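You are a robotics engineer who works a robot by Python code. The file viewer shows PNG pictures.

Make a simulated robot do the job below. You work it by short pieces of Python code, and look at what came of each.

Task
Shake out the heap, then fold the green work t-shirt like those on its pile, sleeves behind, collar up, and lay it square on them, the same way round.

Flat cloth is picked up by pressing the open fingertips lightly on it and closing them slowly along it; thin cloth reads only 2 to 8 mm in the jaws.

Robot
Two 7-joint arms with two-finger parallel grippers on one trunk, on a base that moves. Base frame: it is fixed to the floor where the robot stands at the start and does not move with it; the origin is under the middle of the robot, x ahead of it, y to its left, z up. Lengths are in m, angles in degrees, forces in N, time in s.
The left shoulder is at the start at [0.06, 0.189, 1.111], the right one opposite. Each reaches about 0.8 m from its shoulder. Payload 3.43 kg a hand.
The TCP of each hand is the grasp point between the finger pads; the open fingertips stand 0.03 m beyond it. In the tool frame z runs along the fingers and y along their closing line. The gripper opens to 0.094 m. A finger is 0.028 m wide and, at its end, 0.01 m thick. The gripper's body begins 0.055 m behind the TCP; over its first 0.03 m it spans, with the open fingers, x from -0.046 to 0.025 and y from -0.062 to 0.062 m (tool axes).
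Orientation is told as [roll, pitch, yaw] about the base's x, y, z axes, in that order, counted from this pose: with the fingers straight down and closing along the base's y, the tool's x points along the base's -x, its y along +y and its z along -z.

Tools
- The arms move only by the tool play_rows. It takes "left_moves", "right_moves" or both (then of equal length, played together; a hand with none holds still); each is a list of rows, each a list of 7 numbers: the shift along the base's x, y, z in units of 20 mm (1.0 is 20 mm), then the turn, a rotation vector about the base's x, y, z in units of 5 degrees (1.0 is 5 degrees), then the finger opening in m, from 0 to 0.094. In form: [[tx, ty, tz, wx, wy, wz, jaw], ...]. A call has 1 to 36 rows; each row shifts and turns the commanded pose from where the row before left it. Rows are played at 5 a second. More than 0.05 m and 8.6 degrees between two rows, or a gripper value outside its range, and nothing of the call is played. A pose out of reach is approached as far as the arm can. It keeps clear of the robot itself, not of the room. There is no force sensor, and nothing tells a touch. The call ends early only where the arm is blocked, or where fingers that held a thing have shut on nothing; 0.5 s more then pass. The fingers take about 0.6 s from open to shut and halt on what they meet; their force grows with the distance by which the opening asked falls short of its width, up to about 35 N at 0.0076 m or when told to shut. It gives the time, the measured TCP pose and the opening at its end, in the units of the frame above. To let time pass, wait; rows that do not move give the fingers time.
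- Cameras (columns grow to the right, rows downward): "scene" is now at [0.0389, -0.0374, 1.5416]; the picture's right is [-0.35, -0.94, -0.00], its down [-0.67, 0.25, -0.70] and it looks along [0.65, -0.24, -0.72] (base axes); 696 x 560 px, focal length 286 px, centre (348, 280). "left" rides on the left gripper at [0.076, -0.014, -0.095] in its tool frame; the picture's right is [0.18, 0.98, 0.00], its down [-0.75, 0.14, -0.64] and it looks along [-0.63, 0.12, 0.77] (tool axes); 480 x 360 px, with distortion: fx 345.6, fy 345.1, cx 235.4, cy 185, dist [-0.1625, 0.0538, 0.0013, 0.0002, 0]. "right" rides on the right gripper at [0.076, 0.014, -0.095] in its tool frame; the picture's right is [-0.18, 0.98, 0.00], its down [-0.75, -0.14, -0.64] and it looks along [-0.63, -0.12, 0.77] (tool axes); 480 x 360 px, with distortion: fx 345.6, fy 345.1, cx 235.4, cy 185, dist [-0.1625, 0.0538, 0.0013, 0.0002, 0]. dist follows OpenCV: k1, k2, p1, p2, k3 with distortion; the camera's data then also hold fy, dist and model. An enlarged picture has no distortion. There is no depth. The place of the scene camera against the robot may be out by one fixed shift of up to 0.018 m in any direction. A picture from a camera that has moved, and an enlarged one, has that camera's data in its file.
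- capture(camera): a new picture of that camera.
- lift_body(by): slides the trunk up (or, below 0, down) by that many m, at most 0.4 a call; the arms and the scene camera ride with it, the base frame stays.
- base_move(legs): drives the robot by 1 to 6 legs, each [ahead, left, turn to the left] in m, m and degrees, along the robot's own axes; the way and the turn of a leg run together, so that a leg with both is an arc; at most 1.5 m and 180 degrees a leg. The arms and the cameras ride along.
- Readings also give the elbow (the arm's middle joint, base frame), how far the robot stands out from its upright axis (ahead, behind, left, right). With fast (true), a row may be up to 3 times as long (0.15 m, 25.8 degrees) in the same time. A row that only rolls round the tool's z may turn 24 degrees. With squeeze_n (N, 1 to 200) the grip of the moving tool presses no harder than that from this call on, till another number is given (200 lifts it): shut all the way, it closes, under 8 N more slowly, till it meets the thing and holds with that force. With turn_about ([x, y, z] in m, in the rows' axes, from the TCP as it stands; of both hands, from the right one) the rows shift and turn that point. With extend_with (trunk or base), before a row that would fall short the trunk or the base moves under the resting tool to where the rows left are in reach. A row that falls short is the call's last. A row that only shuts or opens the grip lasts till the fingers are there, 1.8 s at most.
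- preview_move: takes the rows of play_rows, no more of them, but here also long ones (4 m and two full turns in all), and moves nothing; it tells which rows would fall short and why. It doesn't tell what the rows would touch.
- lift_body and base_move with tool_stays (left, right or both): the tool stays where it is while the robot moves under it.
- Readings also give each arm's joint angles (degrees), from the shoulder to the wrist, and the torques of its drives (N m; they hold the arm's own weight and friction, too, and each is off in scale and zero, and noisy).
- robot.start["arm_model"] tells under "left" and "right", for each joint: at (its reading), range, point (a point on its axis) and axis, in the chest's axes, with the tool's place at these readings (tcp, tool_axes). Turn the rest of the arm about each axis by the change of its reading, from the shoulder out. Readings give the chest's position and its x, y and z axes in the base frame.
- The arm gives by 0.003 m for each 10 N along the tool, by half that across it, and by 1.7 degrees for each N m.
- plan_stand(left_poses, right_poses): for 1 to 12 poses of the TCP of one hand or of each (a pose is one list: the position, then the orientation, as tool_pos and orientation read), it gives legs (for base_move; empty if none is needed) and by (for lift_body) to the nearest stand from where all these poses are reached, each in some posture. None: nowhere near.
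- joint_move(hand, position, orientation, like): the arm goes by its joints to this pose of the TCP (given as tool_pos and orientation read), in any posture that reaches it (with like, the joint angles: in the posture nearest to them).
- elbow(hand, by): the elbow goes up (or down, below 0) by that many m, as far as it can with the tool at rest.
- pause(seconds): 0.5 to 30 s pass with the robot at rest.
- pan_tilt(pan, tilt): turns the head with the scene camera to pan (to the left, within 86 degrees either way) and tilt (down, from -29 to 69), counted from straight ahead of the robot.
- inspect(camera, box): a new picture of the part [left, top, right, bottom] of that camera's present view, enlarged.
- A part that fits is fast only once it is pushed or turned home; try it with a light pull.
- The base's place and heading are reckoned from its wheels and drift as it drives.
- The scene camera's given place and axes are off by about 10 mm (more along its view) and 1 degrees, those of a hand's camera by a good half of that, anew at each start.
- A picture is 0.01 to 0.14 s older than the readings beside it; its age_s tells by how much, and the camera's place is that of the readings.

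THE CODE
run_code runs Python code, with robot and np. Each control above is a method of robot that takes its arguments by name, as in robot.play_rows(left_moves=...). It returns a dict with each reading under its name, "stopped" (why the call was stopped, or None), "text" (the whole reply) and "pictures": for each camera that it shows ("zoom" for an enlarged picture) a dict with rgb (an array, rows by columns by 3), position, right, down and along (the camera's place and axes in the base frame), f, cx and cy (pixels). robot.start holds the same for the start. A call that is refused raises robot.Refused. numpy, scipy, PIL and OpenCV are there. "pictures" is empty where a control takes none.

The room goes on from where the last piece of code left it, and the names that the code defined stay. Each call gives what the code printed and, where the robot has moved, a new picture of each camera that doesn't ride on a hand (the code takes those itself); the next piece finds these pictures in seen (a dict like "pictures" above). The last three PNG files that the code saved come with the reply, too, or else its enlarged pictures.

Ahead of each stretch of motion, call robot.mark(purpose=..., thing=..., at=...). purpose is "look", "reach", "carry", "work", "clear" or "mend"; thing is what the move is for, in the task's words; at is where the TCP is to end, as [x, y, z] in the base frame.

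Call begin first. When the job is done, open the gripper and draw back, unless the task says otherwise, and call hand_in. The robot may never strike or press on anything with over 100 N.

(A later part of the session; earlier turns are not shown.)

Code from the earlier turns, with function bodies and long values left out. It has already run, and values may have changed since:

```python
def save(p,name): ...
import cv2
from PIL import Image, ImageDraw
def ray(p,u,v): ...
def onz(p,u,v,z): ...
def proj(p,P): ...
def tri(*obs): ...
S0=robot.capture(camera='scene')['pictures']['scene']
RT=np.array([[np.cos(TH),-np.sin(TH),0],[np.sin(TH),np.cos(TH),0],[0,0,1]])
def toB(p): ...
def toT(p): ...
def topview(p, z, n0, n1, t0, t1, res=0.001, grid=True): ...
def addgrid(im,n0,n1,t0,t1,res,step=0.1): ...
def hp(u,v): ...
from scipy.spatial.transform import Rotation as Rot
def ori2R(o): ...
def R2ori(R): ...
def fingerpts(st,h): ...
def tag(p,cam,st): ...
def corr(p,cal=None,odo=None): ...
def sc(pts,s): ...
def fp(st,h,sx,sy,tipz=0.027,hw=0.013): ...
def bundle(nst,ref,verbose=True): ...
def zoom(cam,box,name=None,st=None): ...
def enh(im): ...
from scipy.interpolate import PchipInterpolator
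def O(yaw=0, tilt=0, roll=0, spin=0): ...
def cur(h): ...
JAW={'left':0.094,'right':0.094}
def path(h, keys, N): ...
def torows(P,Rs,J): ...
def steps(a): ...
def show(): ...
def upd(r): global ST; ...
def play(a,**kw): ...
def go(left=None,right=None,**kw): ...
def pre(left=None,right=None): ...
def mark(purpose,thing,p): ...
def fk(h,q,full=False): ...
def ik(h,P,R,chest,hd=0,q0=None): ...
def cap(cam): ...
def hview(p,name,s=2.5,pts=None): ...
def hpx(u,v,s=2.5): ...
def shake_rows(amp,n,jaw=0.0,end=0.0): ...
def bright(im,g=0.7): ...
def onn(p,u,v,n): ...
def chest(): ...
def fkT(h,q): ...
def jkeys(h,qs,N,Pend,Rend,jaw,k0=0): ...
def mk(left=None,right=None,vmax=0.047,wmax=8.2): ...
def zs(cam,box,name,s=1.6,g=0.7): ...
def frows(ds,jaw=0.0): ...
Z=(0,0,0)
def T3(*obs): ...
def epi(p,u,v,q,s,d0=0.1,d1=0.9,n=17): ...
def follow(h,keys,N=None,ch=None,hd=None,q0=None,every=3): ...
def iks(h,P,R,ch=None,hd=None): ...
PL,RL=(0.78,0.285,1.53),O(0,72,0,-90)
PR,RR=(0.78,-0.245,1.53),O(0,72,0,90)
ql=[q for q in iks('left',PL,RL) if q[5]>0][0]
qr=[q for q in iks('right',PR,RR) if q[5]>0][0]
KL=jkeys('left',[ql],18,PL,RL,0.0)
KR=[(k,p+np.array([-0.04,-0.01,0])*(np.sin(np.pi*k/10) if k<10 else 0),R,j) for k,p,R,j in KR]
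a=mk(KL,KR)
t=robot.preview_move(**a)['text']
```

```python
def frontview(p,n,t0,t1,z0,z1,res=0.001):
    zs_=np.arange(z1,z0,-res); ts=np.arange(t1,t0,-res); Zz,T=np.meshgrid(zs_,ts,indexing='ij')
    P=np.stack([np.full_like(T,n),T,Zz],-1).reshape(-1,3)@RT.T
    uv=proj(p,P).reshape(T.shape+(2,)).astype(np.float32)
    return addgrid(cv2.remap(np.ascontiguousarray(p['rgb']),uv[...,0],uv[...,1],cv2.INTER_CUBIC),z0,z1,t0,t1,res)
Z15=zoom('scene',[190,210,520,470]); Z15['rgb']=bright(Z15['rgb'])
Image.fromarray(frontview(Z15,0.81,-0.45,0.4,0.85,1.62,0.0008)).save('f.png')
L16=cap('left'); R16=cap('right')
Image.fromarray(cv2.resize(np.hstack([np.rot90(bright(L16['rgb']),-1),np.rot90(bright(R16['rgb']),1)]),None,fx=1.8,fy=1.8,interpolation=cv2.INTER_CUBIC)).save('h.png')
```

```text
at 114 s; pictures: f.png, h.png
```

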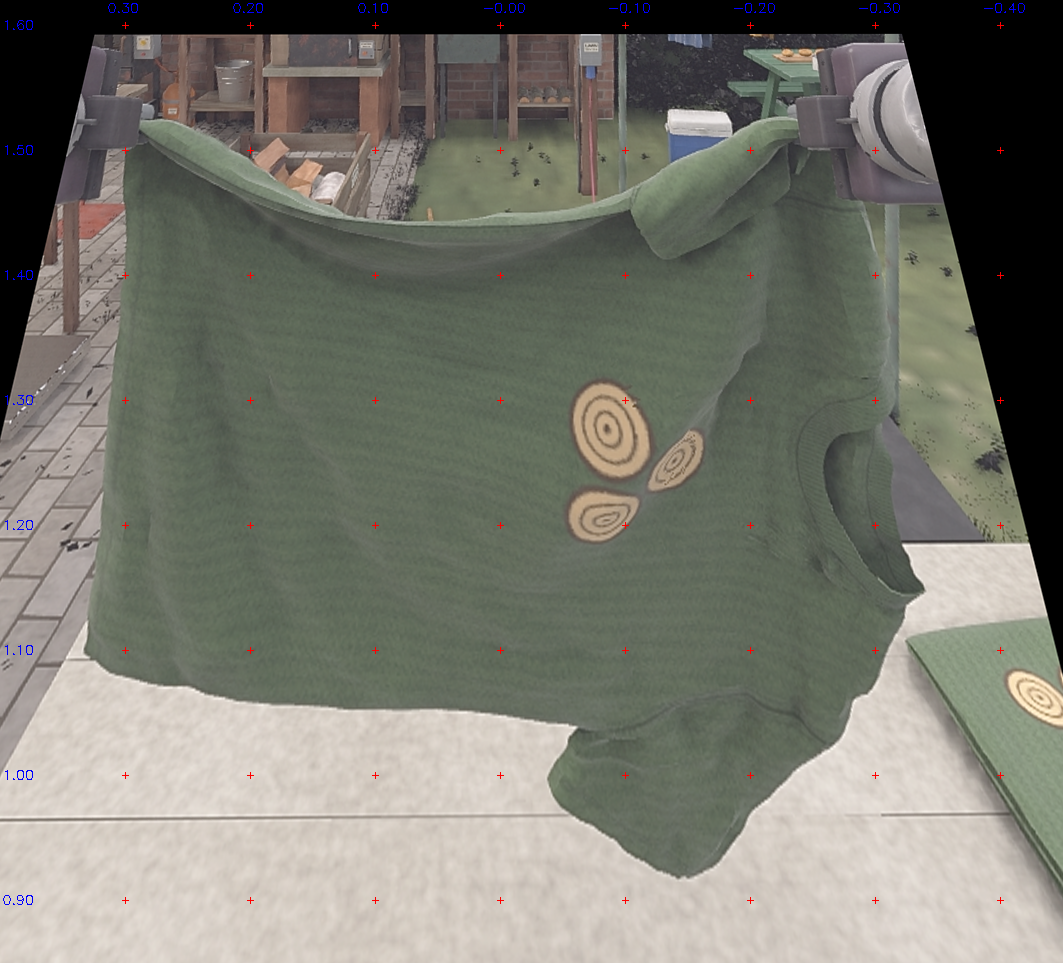

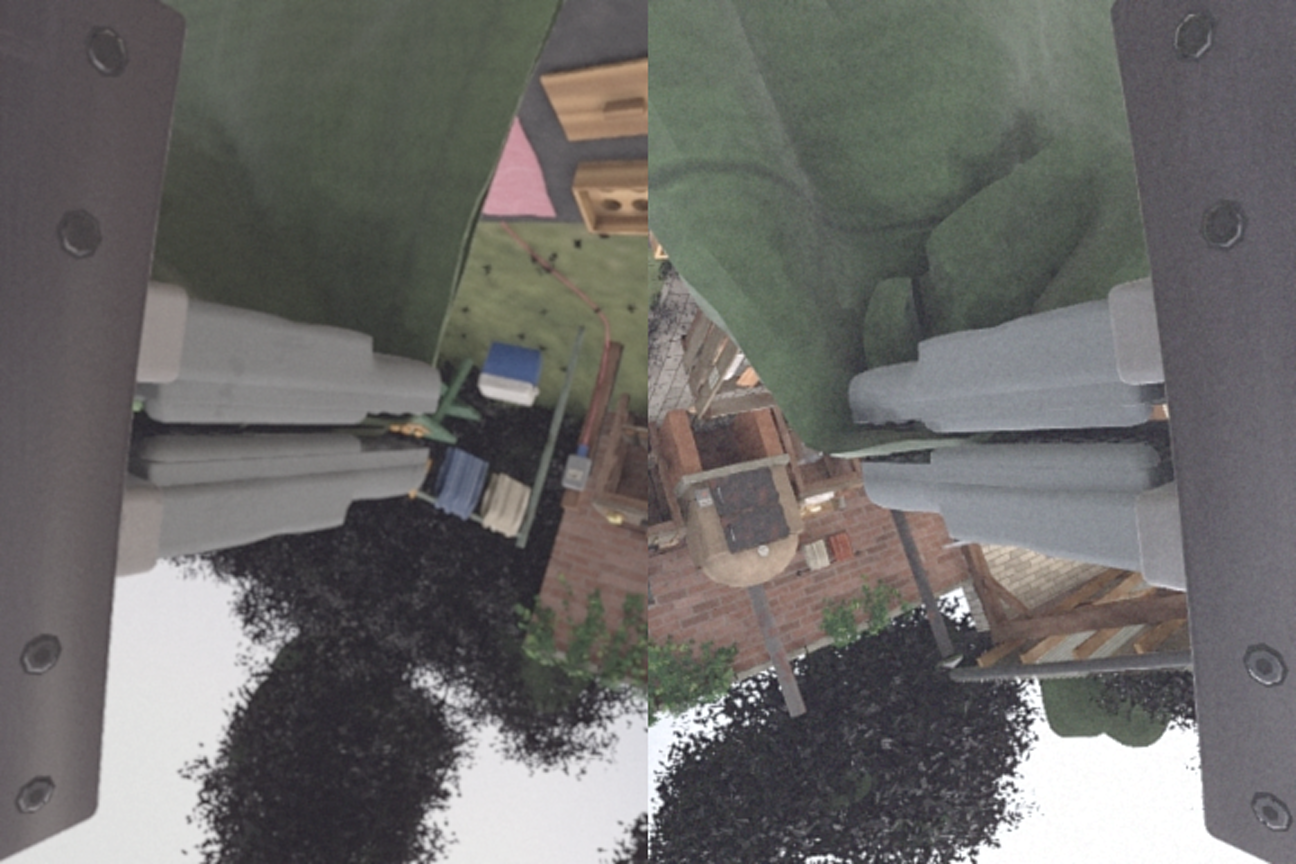

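```python
mark('work','shake out the t-shirt with both hands',(0.80,-0.258,1.61))
go([(4,(0.80,0.292,1.545),O(0,75,0,-90),0)],[(4,(0.80,-0.258,1.61),O(0,75,0,90),0)])
ds=[]
for i in range(2): ds+=[(0.05,0,-0.11),Z,(-0.05,0,0.11),Z]
a={'left_moves':frows(ds),'right_moves':frows(ds)}
t=robot.preview_move(**a)['text']; print(t)
if t.startswith('every'):
    play(a,fast=True); show()
    upd(robot.pan_tilt(pan=0,tilt=50))
    Z15=zoom('scene',[150,60,560,390]); Z15['rgb']=bright(Z15['rgb'])
    Image.fromarray(frontview(Z15,0.83,-0.45,0.4,0.85,1.66,0.0008)).save('f.png'); print(toT(Z15['position']))
```

```text
every row is in reach
left [0.8075 0.2917 1.5411] z [ 0.97 -0.   -0.26] y [0.26 0.   0.97] w 0.0064 q [15.5, 18.1, -3.6, 67.7, 35.2, 27.3, -126.1]
right [ 0.8073 -0.257   1.6067] z [ 0.97  0.   -0.26] y [-0.26  0.   -0.97] w 0.0069 q [10.6, 25.1, -7.7, 46.8, 15.4, 41.8, -104.2]
t 119.2 chest [ 1.760e-01 -1.000e-03  1.228e+00] head 0.4 stopped None out [0.67, 0.25, 0.4, 0.36]
[0.21709568 0.0097266  1.64633027]
at 121 s; pictures: scene, f.png
```

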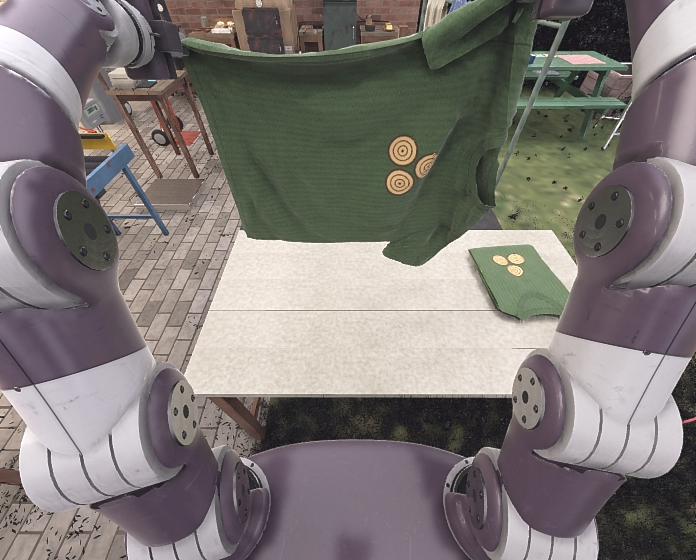

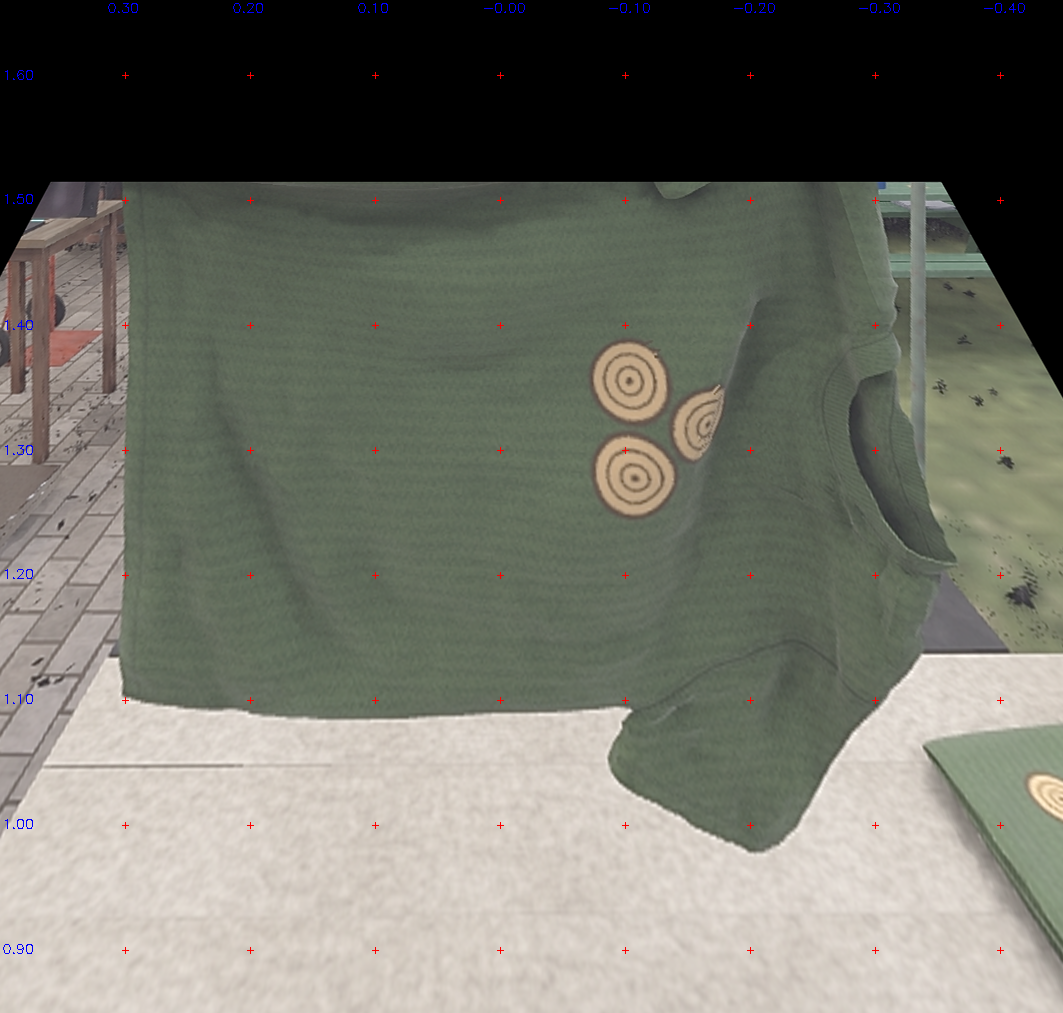

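```python
mark('carry','green work t-shirt, to lay it front down on the table',(1.07,-0.26,1.42))
upd(robot.base_move(legs=[[0.11,0,0]])); STN=2; show()
def OL(t,yaw=0): return O(yaw,t,0,-90)
def OR(t,yaw=0): return O(yaw,t,0,90)
KL=[(5,(1.04,0.292,1.45),OL(88),0),(8,(1.07,0.292,1.375),OL(88),0),(12,(0.99,0.292,1.30),OL(78),0),(26,(0.62,0.292,0.97),OL(30),0)]
KR=[(5,(1.04,-0.258,1.50),OR(90),0),(8,(1.07,-0.258,1.42),OR(90),0),(12,(0.99,-0.258,1.35),OR(80),0),(26,(0.62,-0.258,1.035),OR(34),0)]
follow('left',KL);follow('right',KR); pre(KL,KR)
```

```text
left [0.9098 0.2916 1.5442] z [ 0.97 -0.   -0.26] y [0.26 0.   0.97] w 0.0064 q [15.5, 17.9, -3.8, 67.7, 34.7, 27.7, -125.5]
right [ 0.909 -0.257  1.61 ] z [ 0.97  0.   -0.26] y [-0.26  0.   -0.97] w 0.0069 q [10.7, 24.6, -7.6, 47.4, 15.6, 41.6, -104.4]
t 123.9 chest [ 0.281 -0.     1.229] head 0.3 stopped None out [0.67, 0.26, 0.4, 0.36]
   left 3 [  12   31    5   53   56   15 -146] 0.0 0.0
   left 6 [  11   35   30   24   76   12 -166] 0.0 0.0
   left 9 [  11   36   44   12   80   11 -171] 0.0 0.0
   left 12 [  12   11   78   12   80   13 -172] 0.0 0.0
   left 15 [  14   -8   91   27   75   14 -171] 0.0 0.0
   left 18 [  16  -18   88   52   73   14 -172] 4.5 2.5
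   left 19 [  17  -18   83   62   72   14 -172] 6.1 4.1
   left 20 [  18  -18   80   69   70   13 -172] 7.1 5.4
   left 21 [  18  -18   79   75   69   13 -172] 7.9 6.5
   left 22 [  19  -18   78   80   67   12 -172] 8.7 7.4
   left 23 [  20  -18   79   84   66   12 -172] 9.5 8.4
   left 24 [  22  -18   81   86   64   11 -172] 10.2 9.2
   left 25 [  23  -18   84   88   62   10 -172] 10.9 10.0
   left 26 [  25  -18   88   88   60    9 -172] 11.5 10.7
   right 3 [   9   35   -2   44   25   21 -115] 0.0 0.0
   right 6 [   8   36   25   23   49   11 -138] 0.0 0.0
   right 9 [   8   34   43    9   54   10 -144] 0.0 0.0
   right 12 [   9    7   77   11   57   11 -148] 0.0 0.0
   right 15 [  11  -15   91   27   54   12 -147] 0.0 0.0
   right 17 [  12  -18   75   59   77   10 -172] 3.0 1.9
   right 18 [  12  -18   69   70   76   10 -172] 4.6 3.5
   right 19 [  12  -18   65   79   75   10 -172] 5.7 4.7
   right 20 [  13  -18   62   87   74    9 -172] 6.6 5.8
   right 21 [  14  -18   59   93   73    9 -172] 7.5 6.9
   right 22 [  14  -18   58   99   72    9 -172] 8.5 7.9
   right 23 [  15  -18   58  104   71    8 -172] 9.6 9.0
   right 24 [  16  -18   58  107   70    8 -172] 10.7 10.1
   right 25 [  17  -18   60  110   68    7 -172] 12.0 11.3
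   right 26 [  18  -18   63  112   67    6 -172] 13.3 12.6
{'left_moves': (26, np.float64(0.041), np.float64(3.4)), 'right_moves': (26, np.float64(0.041), np.float64(3.3))}
left hand would fall short: row 17, 18, 19, 20, 21, 22, 23, 24, 25, 26 (row 17: joint 2, 3, 7 at its end (1 is at the shoulder); short by 0.006 m and 1.0 degrees; another posture of the arm reaches the last pose; with extend_with the robot looks for a place from which the rows are in reach)
right hand would fall short: row 17, 18, 19, 20, 21, 22, 23, 24, 25, 26 (row 17: joint 2, 7 at its end (1 is at the shoulder); short by 0.028 m and 2.0 degrees; another posture of the arm reaches the last pose; with extend_with the robot looks for a place from which the rows are in reach)
at 126 s; pictures: scene
```

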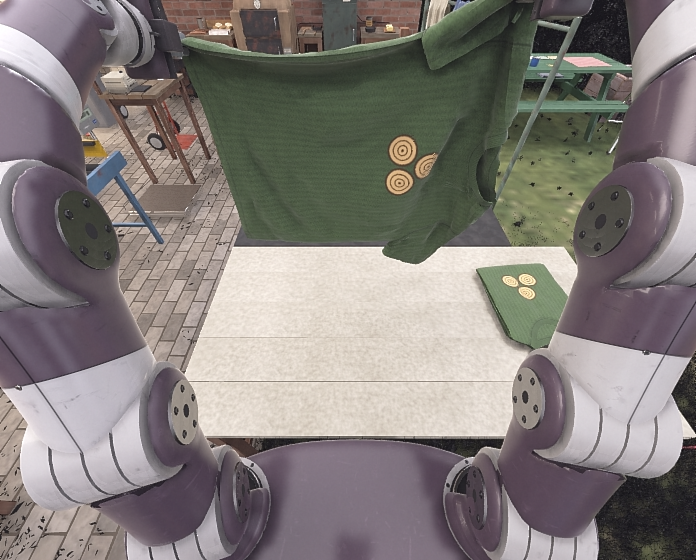

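```python
def shoulder(h,ch=None,hd=None):
    if ch is None: ch,hd=chest()
    return np.array(ch)+Rot.from_euler('z',hd,degrees=True).apply([0.059,0.189 if h=='left' else -0.188,0])
def inplane(h,P,tilt,heading,ch=None,hd=None):
    # tool in the arm's plane; heading = yaw the hand would have if it stood upright
    s=shoulder(h,ch,hd); y=np.degrees(np.arctan2(P[1]-s[1],P[0]-s[0]))
    return O(y,tilt,0,heading-y*max(0,np.cos(np.radians(tilt))))
def pkeys(h,keys,tilt0,heading,blend=4):
    # keys: (row,pos,tilt,jaw)
    p,R0=cur(h); ks=[0]+[k[0] for k in keys]; N=ks[-1]; t=np.arange(N+1)
    f=lambda v:(PchipInterpolator(ks,np.array(v,float))(t) if len(ks)>2 else np.array([np.array(v[0])+(np.array(v[1])-np.array(v[0]))*i/N for i in t]))
    P=f([p]+[k[1] for k in keys]); T=f([tilt0]+[k[2] for k in keys]); J=np.interp(t,ks,[JAW[h]]+[k[3] for k in keys])
    d=Rot.from_matrix(R0@inplane(h,p,tilt0,heading).T).as_rotvec()
    return [(i,P[i],Rot.from_rotvec(d*max(0,1-i/blend)).as_matrix()@inplane(h,P[i],T[i],heading),J[i]) for i in range(1,N+1)]
KL=pkeys('left',[(5,(1.035,0.292,1.45),80,0),(8,(1.06,0.292,1.375),76,0),(12,(0.985,0.292,1.30),58,0),(26,(0.62,0.292,0.97),12,0)],75,-90)
KR=pkeys('right',[(5,(1.035,-0.259,1.50),83,0),(8,(1.06,-0.259,1.42),80,0),(12,(0.985,-0.259,1.35),62,0),(26,(0.62,-0.259,1.035),14,0)],75,90)
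follow('left',KL,every=4);follow('right',KR,every=4); pre(KL,KR)
```

```text
left 4 [  8  39  -4  54  -1  12 -91] 0.0 0.0
   left 8 [  8  48  -2  50  -1   8 -91] 0.0 0.0
   left 12 [  9  34   4  71  -1  13 -94] 0.0 0.0
   left 16 [ 10  24  11  89  -1  14 -97] 0.0 0.0
   left 20 [  12   18   18  105   -1   11 -100] 0.0 0.0
   left 24 [  16   15   32  115   -5    1 -101] 0.0 0.0
   left 26 [  20   19   38  119    1   -8 -110] 0.0 0.0
   right 4 [  6  39  -3  42   0  19 -91] 0.0 0.0
   right 8 [  6  44   2  45   0   9 -91] 0.0 0.0
   right 12 [  7  27  10  67   0  14 -93] 0.0 0.0
   right 16 [  8  15  16  86   0  17 -95] 0.0 0.0
   right 20 [  9   6  23 102   0  16 -98] 0.0 0.0
   right 24 [  12    2   32  118    0    9 -101] 0.0 0.0
   right 26 [  15    2   39  124    1    1 -105] 0.0 0.0
{'left_moves': (26, np.float64(0.041), np.float64(5.4)), 'right_moves': (26, np.float64(0.041), np.float64(5.5))}
every row is in reach
at 128 s; pictures: scene
```

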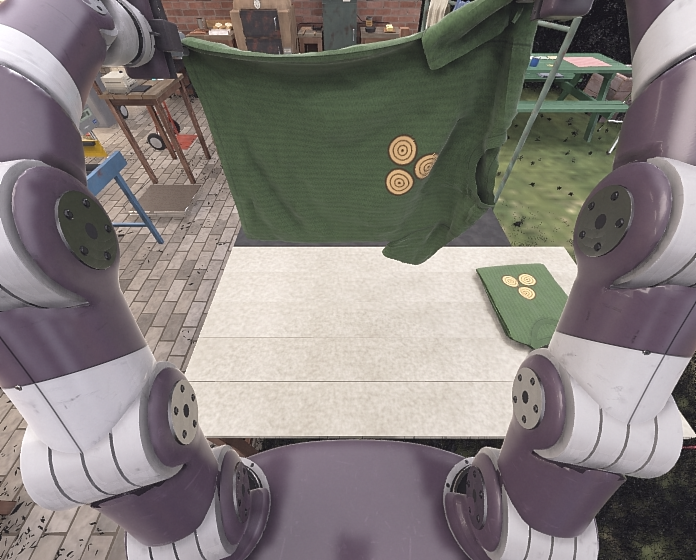

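```python
KL=pkeys('left',[(5,(1.035,0.292,1.45),80,0),(8,(1.06,0.292,1.385),76,0),(12,(0.975,0.292,1.315),58,0),(26,(0.62,0.292,0.97),2,0)],75,-90)
KR=pkeys('right',[(5,(1.035,-0.259,1.50),83,0),(8,(1.06,-0.259,1.43),80,0),(12,(0.975,-0.259,1.365),62,0),(26,(0.62,-0.259,1.035),6,0)],75,90)
a=mk(KL,KR); t=robot.preview_move(**a)['text']; print(steps(a),t)
def tv(name='t.png',z=0.805,box=(0.35,1.25,-0.55,0.45),res=0.0009,g=0.75):
    n0,n1,t0,t1=box; s=cap('scene')
    uv=proj(s,np.array([toB((n,t,z)) for n in(n0,n1) for t in(t0,t1)]))
    b=[max(0,uv[:,0].min()),max(0,uv[:,1].min()),min(695,uv[:,0].max()),min(559,uv[:,1].max())]
    # mosaic of four enlarged pictures
    out=topview(s,z,n0,n1,t0,t1,res,False); mu,mv=(b[0]+b[2])/2,(b[1]+b[3])/2
    for bb in([b[0],b[1],mu+4,mv+4],[mu-4,b[1],b[2],mv+4],[b[0],mv-4,mu+4,b[3]],[mu-4,mv-4,b[2],b[3]]):
        zz=zoom('scene',bb); im=topview(zz,z,n0,n1,t0,t1,res,False)
        m=dict(zz); m['rgb']=np.full_like(zz['rgb'],255); m=topview(m,z,n0,n1,t0,t1,res,False)[...,0]>=255
        m=cv2.erode(m.astype(np.uint8),np.ones((5,5)))>0; out[m]=im[m]
    global TV; TV=(out,box,res,s,z)
    Image.fromarray(addgrid(enh(bright(out,g)),n0,n1,t0,t1,res)).save(name); return s
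def tp(u,v,z=None):
    out,(n0,n1,t0,t1),res,s,z0=TV; P=np.array([n1-v*res,t1-u*res,z0])
    if z is not None:
        o=toT(s['position']); P=o+(P-o)*(z-o[2])/(z0-o[2])
    return np.round(P,3)
if t.startswith('every'):
    mark('carry','green work t-shirt, laying it front down on the table',(0.62,-0.259,1.035))
    play(a); show(); S20=tv()
```

```text
{'left_moves': (26, np.float64(0.041), np.float64(5.4)), 'right_moves': (26, np.float64(0.04), np.float64(5.5))} every row is in reach
left [0.6195 0.2918 0.9702] z [ 0.03  0.02 -1.  ] y [1.   0.   0.03] w 0.0064 q [19.9, 23.2, 32.0, 115.3, -1.7, 7.6, -108.2]
right [ 0.6202 -0.2597  1.0347] z [ 0.11 -0.02 -0.99] y [-0.99 -0.   -0.11] w 0.0069 q [14.5, 4.7, 36.8, 119.1, 0.9, 13.1, -105.1]
t 134.3 chest [ 0.28  -0.     1.229] head 0.3 stopped None out [0.39, 0.26, 0.4, 0.36]
at 138 s; pictures: scene, t.png
```

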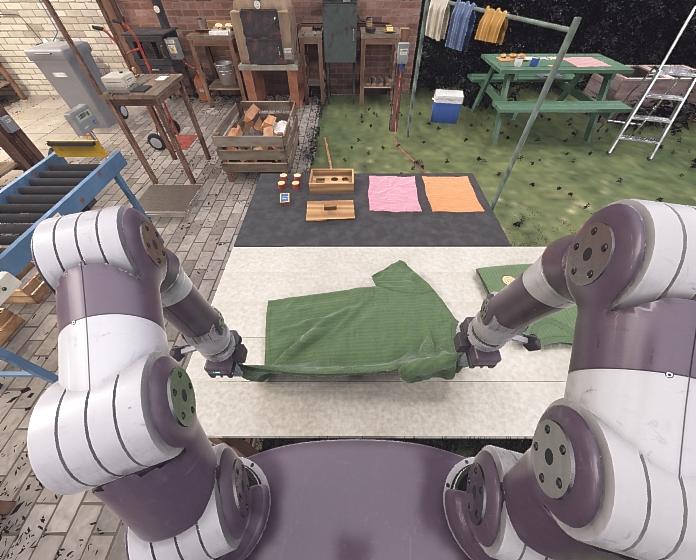

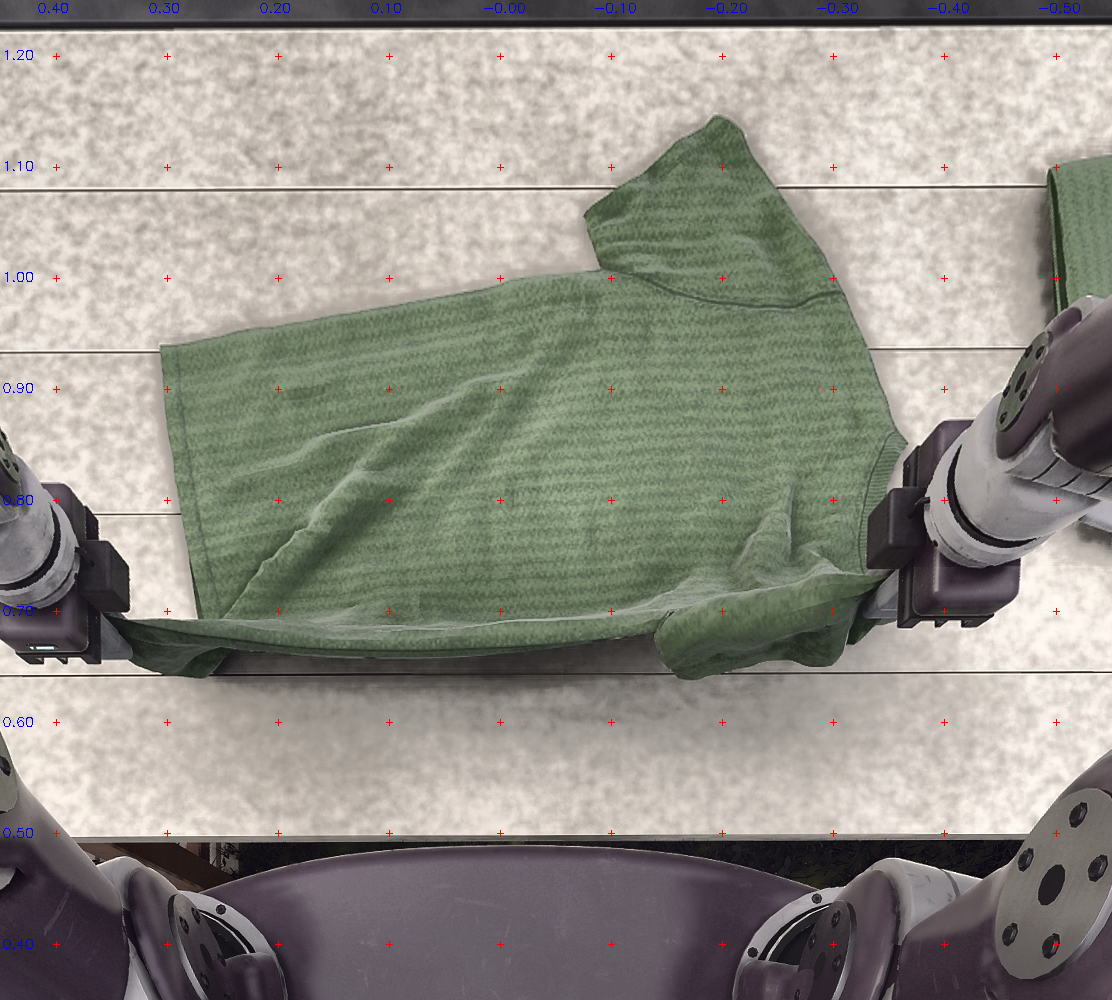

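```python
mark('carry','green work t-shirt, laying it front down on the table',(0.40,-0.259,0.845))
upd(robot.base_move(legs=[[-0.19,0,0]],tool_stays='both')); STN=3; show()
KL=pkeys('left',[(6,(0.575,0.294,0.93),4,0),(12,(0.485,0.296,0.845),6,0)],2,-90)
KR=pkeys('right',[(6,(0.515,-0.259,0.96),5,0),(12,(0.40,-0.259,0.85),0,0)],6,90)
follow('left',KL,every=4);follow('right',KR,every=4)
a=mk(KL,KR); t=robot.preview_move(**a)['text']; print(steps(a),t)
if t.startswith('every'):
    play(a); show(); S21=tv(box=(0.3,1.2,-0.55,0.45))
```

```text
left [0.6232 0.2914 0.9699] z [ 0.03  0.01 -1.  ] y [ 1.   -0.    0.03] w 0.0064 q [12.3, 49.4, 15.6, 76.8, -0.1, 36.0, -102.2]
right [ 0.6221 -0.2603  1.0346] z [ 0.1  -0.02 -0.99] y [-0.99  0.   -0.1 ] w 0.0069 q [8.4, 35.0, 22.4, 80.0, -0.8, 36.3, -97.5]
t 142.6 chest [0.093 0.    1.228] head 0.1 stopped None out [0.58, 0.26, 0.4, 0.36]
   left 4 [  13   47   20   83    0   27 -103] 0.0 0.0
   left 8 [  15   46   26   89    0   14 -104] 0.0 0.0
   left 12 [  18   49   35   94    1   -3 -109] 0.0 0.0
   right 4 [  10   29   31   93    0   22 -100] 0.0 0.0
   right 8 [  12   29   41  101    0    6 -103] 0.0 0.0
   right 12 [  16   38   49  100    0   -7 -106] 0.0 0.0
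{'left_moves': (12, np.float64(0.025), np.float64(0.3)), 'right_moves': (12, np.float64(0.029), np.float64(1.1))} every row is in reach
left [0.4842 0.2961 0.8456] z [ 0.1   0.04 -0.99] y [ 0.99 -0.    0.1 ] w 0.0064 q [17.9, 47.9, 35.6, 93.7, 2.3, -3.5, -110.0]
right [ 0.3986 -0.2585  0.8502] z [ 0.  0. -1.] y [-1.  0.  0.] w 0.0069 q [15.7, 35.6, 52.4, 98.4, -0.1, -6.6, -105.6]
t 146.4 chest [0.092 0.    1.229] head 0.1 stopped None out [0.43, 0.26, 0.4, 0.36]
at 150 s; pictures: scene, t.png
```

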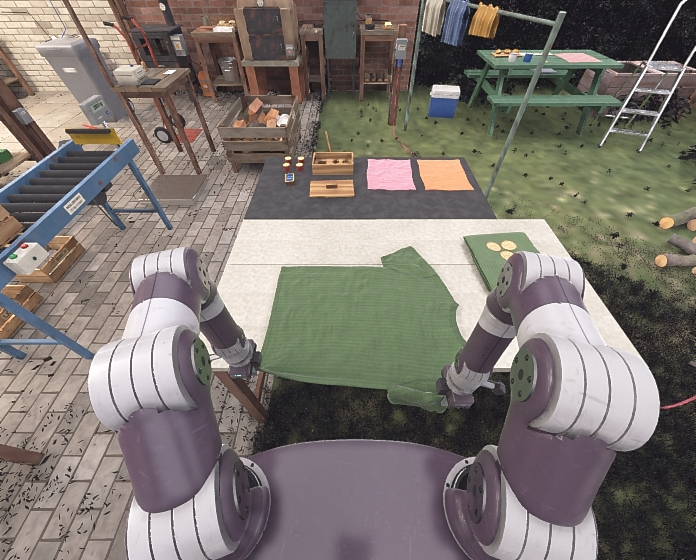

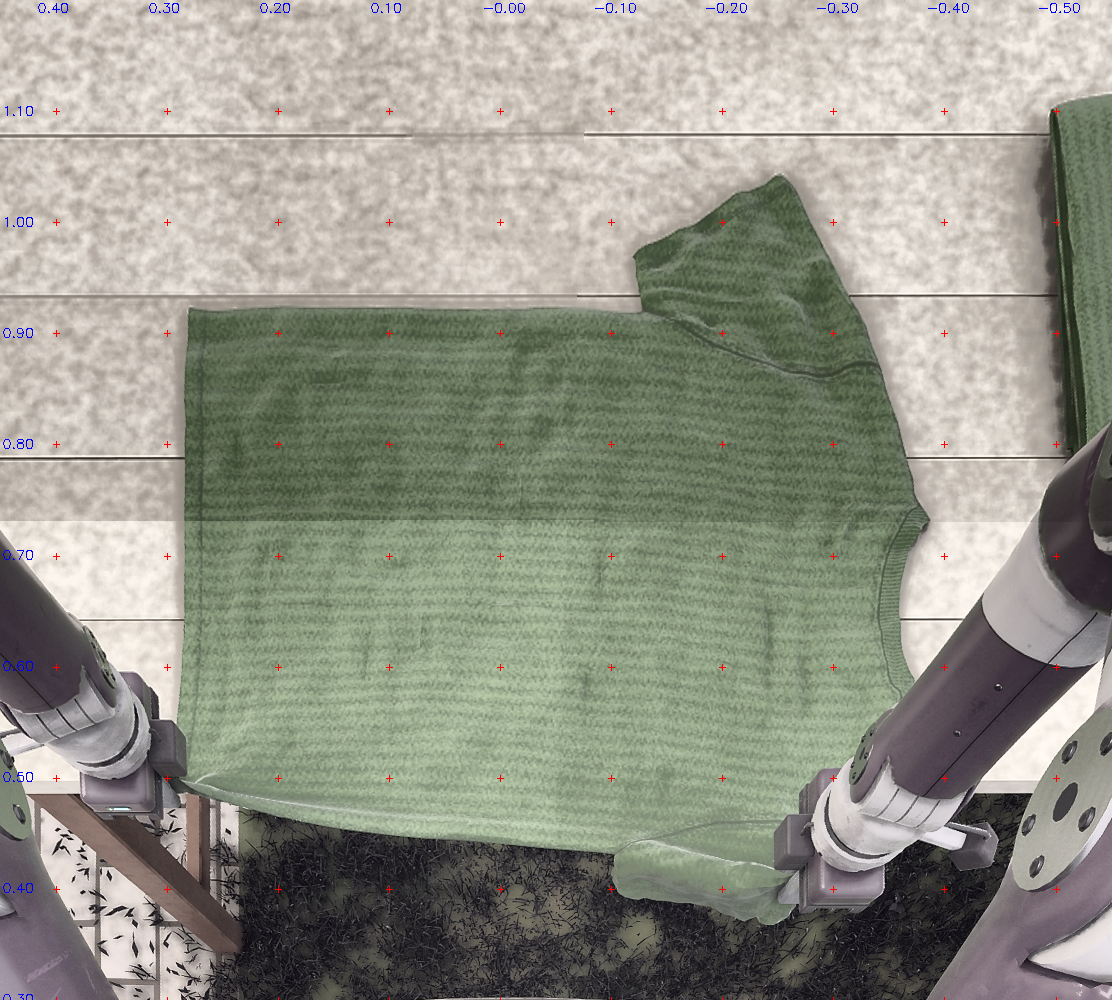

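```python
def tipkeys(h,keys,tilt0,heading,ch=None,hd=None):
    out=[]
    for k,P,tl,j in keys:
        P=np.array(P,float); Q=P.copy()
        for _ in range(3): Q=P-0.028*inplane(h,Q,tl,heading,ch,hd)[:,2]
        out.append((k,Q,tl,j))
    return out
def tip(h): p,R=cur(h); return p+0.028*R[:,2]
print(tip('left'),tip('right'))
for nb in(0.22,0.26,0.29):
  ch=np.array([nb,0,1.229])
  for h,P,tl,hdg in[('left',(0.545,0.294,0.862),-5,-90),('right',(0.525,-0.264,0.915),-5,90),('left',(0.606,0.291,0.822),-40,-90),('right',(0.649,-0.269,0.826),-40,90),('right',(0.649,-0.269,0.826),-30,90)]:
    R=O(0,tl,0,hdg); q,e,a_=ik(h,np.array(P)-0.028*R[:,2],R,ch,0,[15,30,30,90,0,20,-105]); print(nb,h,tl,np.round(q),round(e,1))
```

```text
[0.48700383 0.29710812 0.81776031] [ 0.3986329  -0.25848416  0.8222    ]
0.22 left -5 [ 20.  33.  45.  97. -11.   9. -99.] 0.0
0.22 right -5 [ 16.  22.  44. 109.  -7.  10. -99.] 0.0
0.22 left -40 [ 12.  86. -12.  84.  -9.  55. -95.] 9.2
0.22 right -40 [  9.  86. -12.  79.  -7.  55. -94.] 15.1
0.22 right -30 [  9.  86. -12.  78.  -6.  55. -95.] 4.0
0.26 left -5 [ 23.  23.  59.  96. -17.   7. -96.] 0.0
0.26 right -5 [ 19.  13.  53. 112. -13.   7. -95.] 0.0
0.26 left -40 [ 13.  86. -12.  88. -10.  55. -95.] 3.4
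0.26 right -40 [ 10.  85. -12.  84.  -7.  55. -94.] 9.2
0.26 right -30 [ 10.  68.  20.  66.  -6.  55. -95.] 0.0
0.29 left -5 [  26.   39.   34.  119.   17.   -8. -133.] 0.0
0.29 right -5 [ 21.   4.  64. 111. -17.   6. -94.] 0.0
0.29 left -40 [ 14.  75.  10.  80. -11.  55. -94.] 0.0
0.29 right -40 [ 10.  85. -12.  88.  -8.  55. -94.] 4.8
0.29 right -30 [ 11.  63.  26.  72.  -7.  49. -95.] 0.0
at 150 s; pictures: none, as the robot has not moved
```

```python
mark('work','fold the near side and sleeve behind',(0.66,-0.269,0.85))
KL=pkeys('left',tipkeys('left',[(4,(0.505,0.296,0.848),0,0),(8,(0.548,0.294,0.862),-12,0)],6,-90),6,-90)
KR=pkeys('right',tipkeys('right',[(4,(0.445,-0.261,0.89),-4,0),(8,(0.53,-0.264,0.915),-12,0)],0,90),0,90)
a=mk(KL,KR); t=robot.preview_move(**a)['text']; print(steps(a),t); assert t.startswith('every')
play(a)
upd(robot.base_move(legs=[[0.18,0,0]],tool_stays='both')); STN=4; show()
KL=pkeys('left',tipkeys('left',[(4,(0.585,0.292,0.85),-24,0),(8,(0.606,0.291,0.826),-32,0)],-12,-90),-12,-90)
KR=pkeys('right',tipkeys('right',[(4,(0.605,-0.267,0.885),-22,0),(8,(0.649,-0.269,0.83),-30,0)],-12,90),-12,90)
a=mk(KL,KR); t=robot.preview_move(**a)['text']; print(steps(a),t); assert t.startswith('every')
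play(a); show(); S22=tv(box=(0.42,1.12,-0.5,0.42),res=0.0008,z=0.812)
```

```text
{'left_moves': (8, np.float64(0.015), np.float64(3.6)), 'right_moves': (8, np.float64(0.026), np.float64(2.4))} every row is in reach
left [0.5573 0.2964 0.8889] z [-0.2  -0.05 -0.98] y [ 0.98 -0.   -0.2 ] w 0.0064 q [24.2, 37.8, 37.4, 106.0, -10.2, 10.9, -103.7]
right [ 0.5404 -0.2643  0.9427] z [-0.21  0.04 -0.98] y [-0.98 -0.    0.21] w 0.0069 q [18.7, 19.9, 45.6, 111.6, -6.5, 14.9, -102.3]
t 156.7 chest [2.760e-01 1.000e-03 1.229e+00] head -0.2 stopped None out [0.39, 0.26, 0.41, 0.37]
{'left_moves': (8, np.float64(0.011), np.float64(3.4)), 'right_moves': (8, np.float64(0.022), np.float64(2.7))} every row is in reach
left [0.62   0.2961 0.8496] z [-0.5  -0.18 -0.85] y [ 0.86  0.   -0.51] w 0.0064 q [20.6, 64.2, 21.7, 77.9, -0.1, 48.2, -107.3]
right [ 0.6612 -0.2727  0.8536] z [-0.48  0.13 -0.87] y [-0.87  0.    0.48] w 0.0069 q [14.6, 62.8, 26.6, 67.5, 0.2, 52.7, -102.9]
t 159.0 chest [2.760e-01 1.000e-03 1.229e+00] head -0.2 stopped None out [0.54, 0.26, 0.42, 0.39]
at 162 s; pictures: scene, t.png
```

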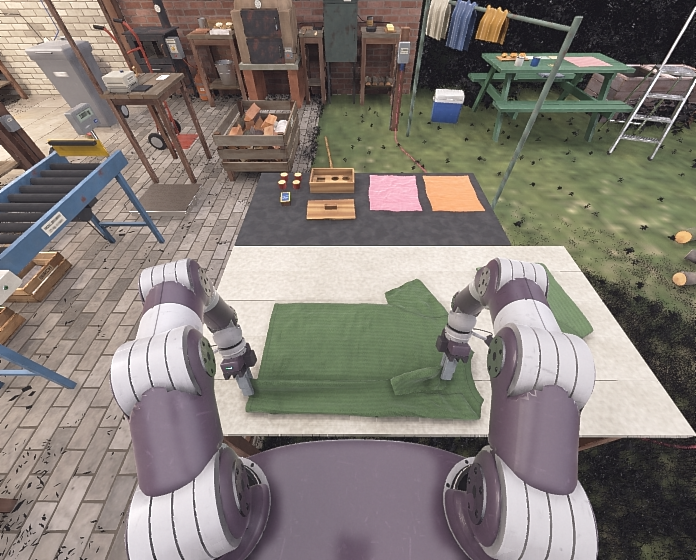

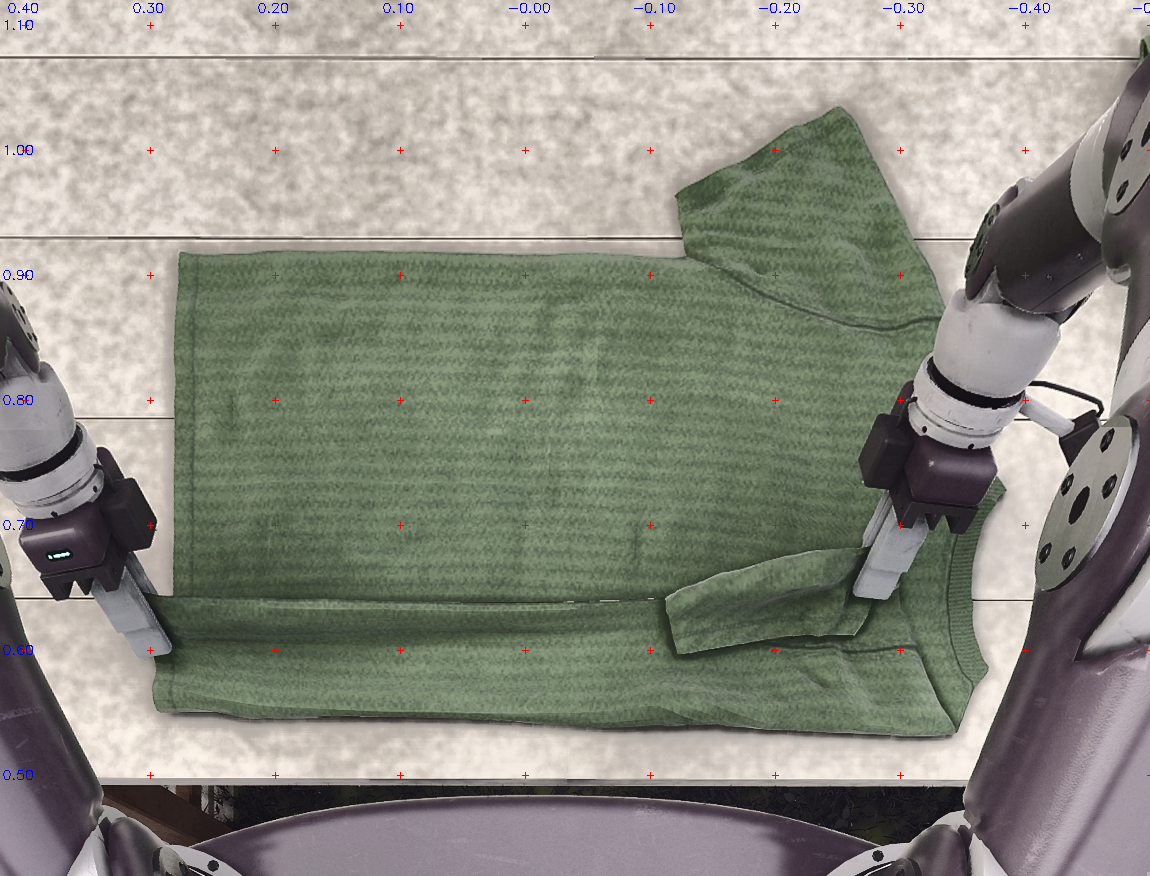

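```python
L22=cap('left'); R22=cap('right')
hview(L22,'l.png',2); hview(R22,'r.png',2)
for p in(L22,R22): print(np.round(toT(p['position']),3),np.round(toT(p['along']),2),np.round(toT(p['right']),2),np.round(toT(p['down']),2))
```

```text
[0.646 0.39  0.922] [-0.22 -0.76 -0.61] [ 0.82  0.19 -0.54] [ 0.53 -0.62  0.58]
[ 0.69  -0.361  0.93 ] [-0.23  0.72 -0.65] [-0.84  0.18  0.51] [0.48 0.67 0.57]
at 165 s; pictures: l.png, r.png
```

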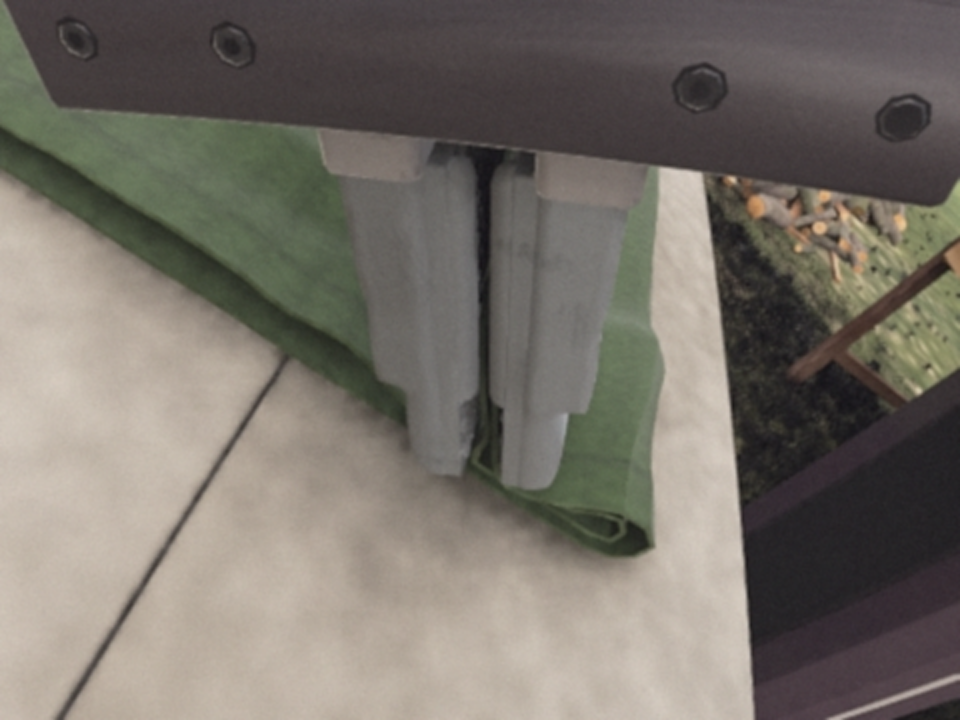

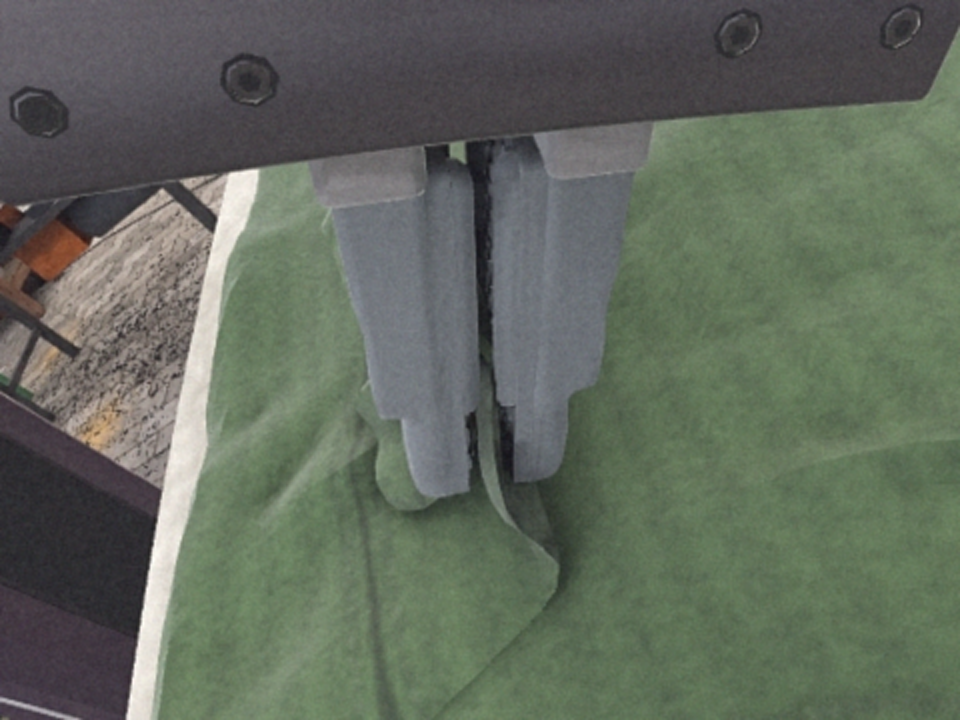

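```python
def vline(p,u,v):
    o,d=ray(p,*hpx(u,v,2)); return toT(o),toT(d)
def inter(a,b):
    (o1,d1),(o2,d2)=a,b; s=np.linalg.solve(np.array([d1[:2],-d2[:2]]).T,(o2-o1)[:2]); return np.round(o1+s[0]*d1,3),np.round((o2+s[1]*d2)[2],3)
print(inter(vline(L22,752,533),vline(R22,138,636)),inter(vline(L22,958,400),vline(R22,2,560)))
print(inter(vline(L22,754,650),vline(R22,156,519)),inter(vline(L22,958,530),vline(R22,2,425)))
print(chest())
# table edge seen by the hand cameras
for p,pts in[(L22,[(703,175),(752,715)]),(R22,[(228,175),(126,715)])]: print([np.round(toT(onz(p,*hpx(u,v,2),0.80)),4) for u,v in pts])
print([np.round(toT(onz(L22,*hpx(u,v,2),0.80)),4) for u,v in[(285,358),(60,718)]])
```

```text
(array([ 0.173, -0.063,  0.538]), np.float64(0.572)) (array([ 0.192, -0.057,  0.782]), np.float64(0.715))
(array([0.172, 0.063, 0.528]), np.float64(0.572)) (array([0.193, 0.055, 0.745]), np.float64(0.753))
(array([2.76464701e-01, 9.16016462e-04, 1.22870000e+00]), -0.1999999999999993)
[array([ 0.5013, -0.0197,  0.8   ]), array([0.5015, 0.3082, 0.8   ])]
[array([0.5052, 0.0494, 0.8   ]), array([ 0.5018, -0.2781,  0.8   ])]
[array([0.6489, 0.2814, 0.8   ]), array([0.6492, 0.3663, 0.8   ])]
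at 165 s; pictures: none, as the robot has not moved
```

```python
mark('work','fold the near side and sleeve behind',(0.65,-0.273,0.85))
pl,Rl=cur('left'); pr,Rr=cur('right')
go([(2,pl+[-0.004,-0.004,-0.005],None,0)],[(2,pr+[-0.012,0,-0.004],None,0)])
mark('reach','far hem corner and far sleeve of the t-shirt',(0.87,-0.28,0.91))
pl,Rl=cur('left'); pr,Rr=cur('right')
KL=[(2,pl+[0,0,0.004],None,0.028),(5,pl+[0.045,0.008,0.035],O(0,-18,0,-90),0.03),(12,(0.82,0.262,0.91),O(0,0,0,-90),0.05)]
KR=[(2,pr+[0,0,0.004],None,0.028),(5,pr+[0.045,-0.005,0.035],O(0,-14,0,90),0.03),(12,(0.86,-0.27,0.91),O(0,2,0,90),0.05)]
a=mk(KL,KR); t=robot.preview_move(**a)['text']; print(steps(a),t); assert t.startswith('every')
play(a); show(); S23=tv(box=(0.42,1.12,-0.5,0.42),res=0.0008,z=0.808)
```

```text
{'left_moves': (12, np.float64(0.029), np.float64(5.5)), 'right_moves': (12, np.float64(0.029), np.float64(5.6))} every row is in reach
left [0.8199 0.2621 0.91  ] z [-0.  0. -1.] y [ 1.   -0.01 -0.  ] w 0.0506 q [8.6, 60.1, 15.7, 67.7, -0.1, 36.4, -98.7]
right [ 0.8589 -0.2701  0.9096] z [ 0.04 -0.   -1.  ] y [-1.   -0.   -0.04] w 0.0499 q [8.9, 64.8, 17.6, 52.5, 0.3, 42.7, -99.2]
t 171.0 chest [2.770e-01 1.000e-03 1.229e+00] head -0.2 stopped None out [0.63, 0.26, 0.37, 0.37]
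at 171 s; pictures: scene, t.png
```

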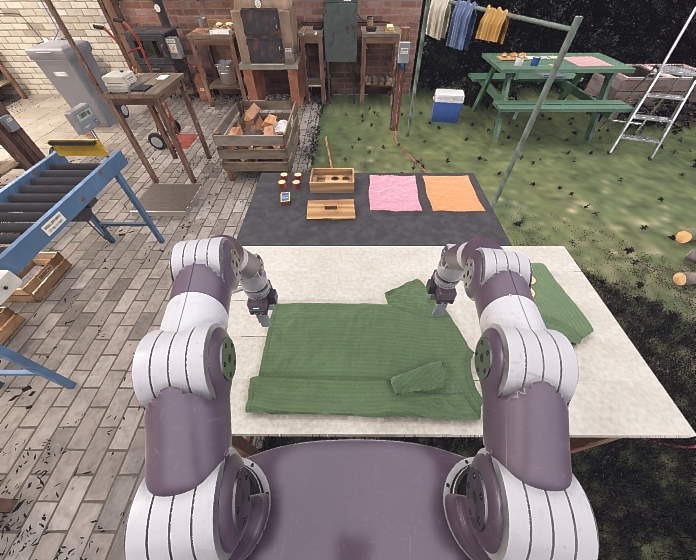

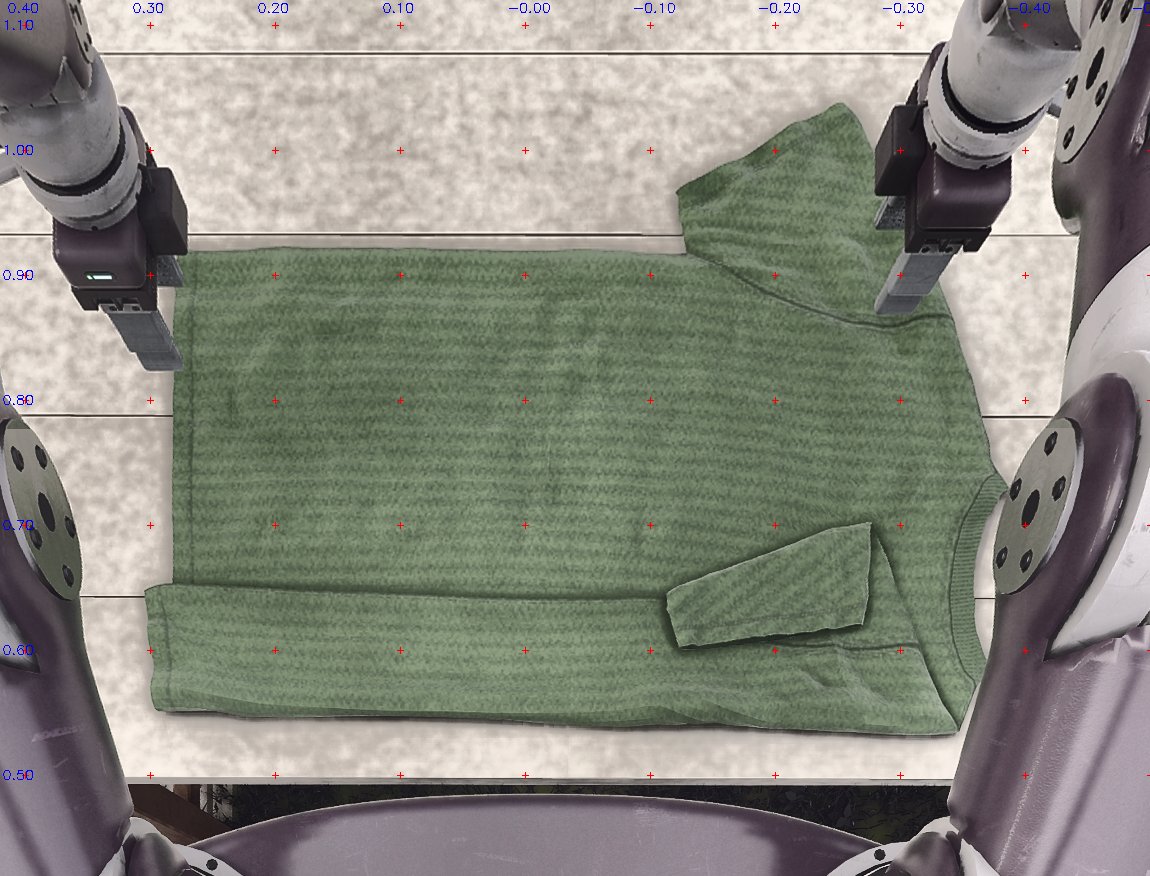

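```python
ch=np.array([0.36,0,1.229])
for h,P,tl,hdg in[('left',(0.91,0.258,0.80),0,-90),('right',(0.95,-0.268,0.80),0,90),('left',(0.763,0.255,0.82),30,-90),('right',(0.667,-0.275,0.83),20,90),('right',(0.667,-0.275,0.83),5,90)]:
    R=inplane(h,P,tl,hdg,ch,0); q,e,a_=ik(h,np.array(P)-0.028*R[:,2],R,ch,0,[15,30,30,90,0,20,-105]); print(h,tl,np.round(q),round(e,1))
print('legs',np.round(toT(onz(corr(S0),262,420,0)),3))
upd(robot.base_move(legs=[[0.083,0,0]])); STN=5; show()
L24=cap('left'); R24=cap('right')
hview(L24,'l.png',2,pts=[(0.92,0.278,0.803),(0.885,0.258,0.803)]); hview(R24,'r.png',2,pts=[(0.925,-0.268,0.805),(0.975,-0.268,0.805),(1.037,-0.252,0.805)])
```

```text
left 0 [  8.  75.  16.  54.  -0.  35. -98.] 0.0
right 0 [  9.  88.   5.  40.   0.  47. -99.] 0.0
left 30 [ 11.  39.  60.  92.   0. -41. -99.] 0.0
right 20 [  19.   31.   65.  103.   -0.  -38. -108.] 0.0
right 5 [  19.   34.   53.  102.   -0.  -14. -109.] 0.0
legs [0.543 0.461 0.   ]
left [0.9034 0.2611 0.9103] z [ 0.  0. -1.] y [ 1.   -0.01 -0.  ] w 0.0506 q [8.6, 59.9, 15.8, 67.9, -0.1, 36.3, -98.8]
right [ 0.9421 -0.271   0.9099] z [ 0.04 -0.   -1.  ] y [-1.   -0.   -0.04] w 0.0499 q [8.9, 64.7, 17.7, 52.7, 0.3, 42.6, -99.3]
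t 172.7 chest [0.36  0.    1.229] head 0.1 stopped None out [0.63, 0.25, 0.37, 0.37]
at 173 s; pictures: scene, l.png, r.png
```

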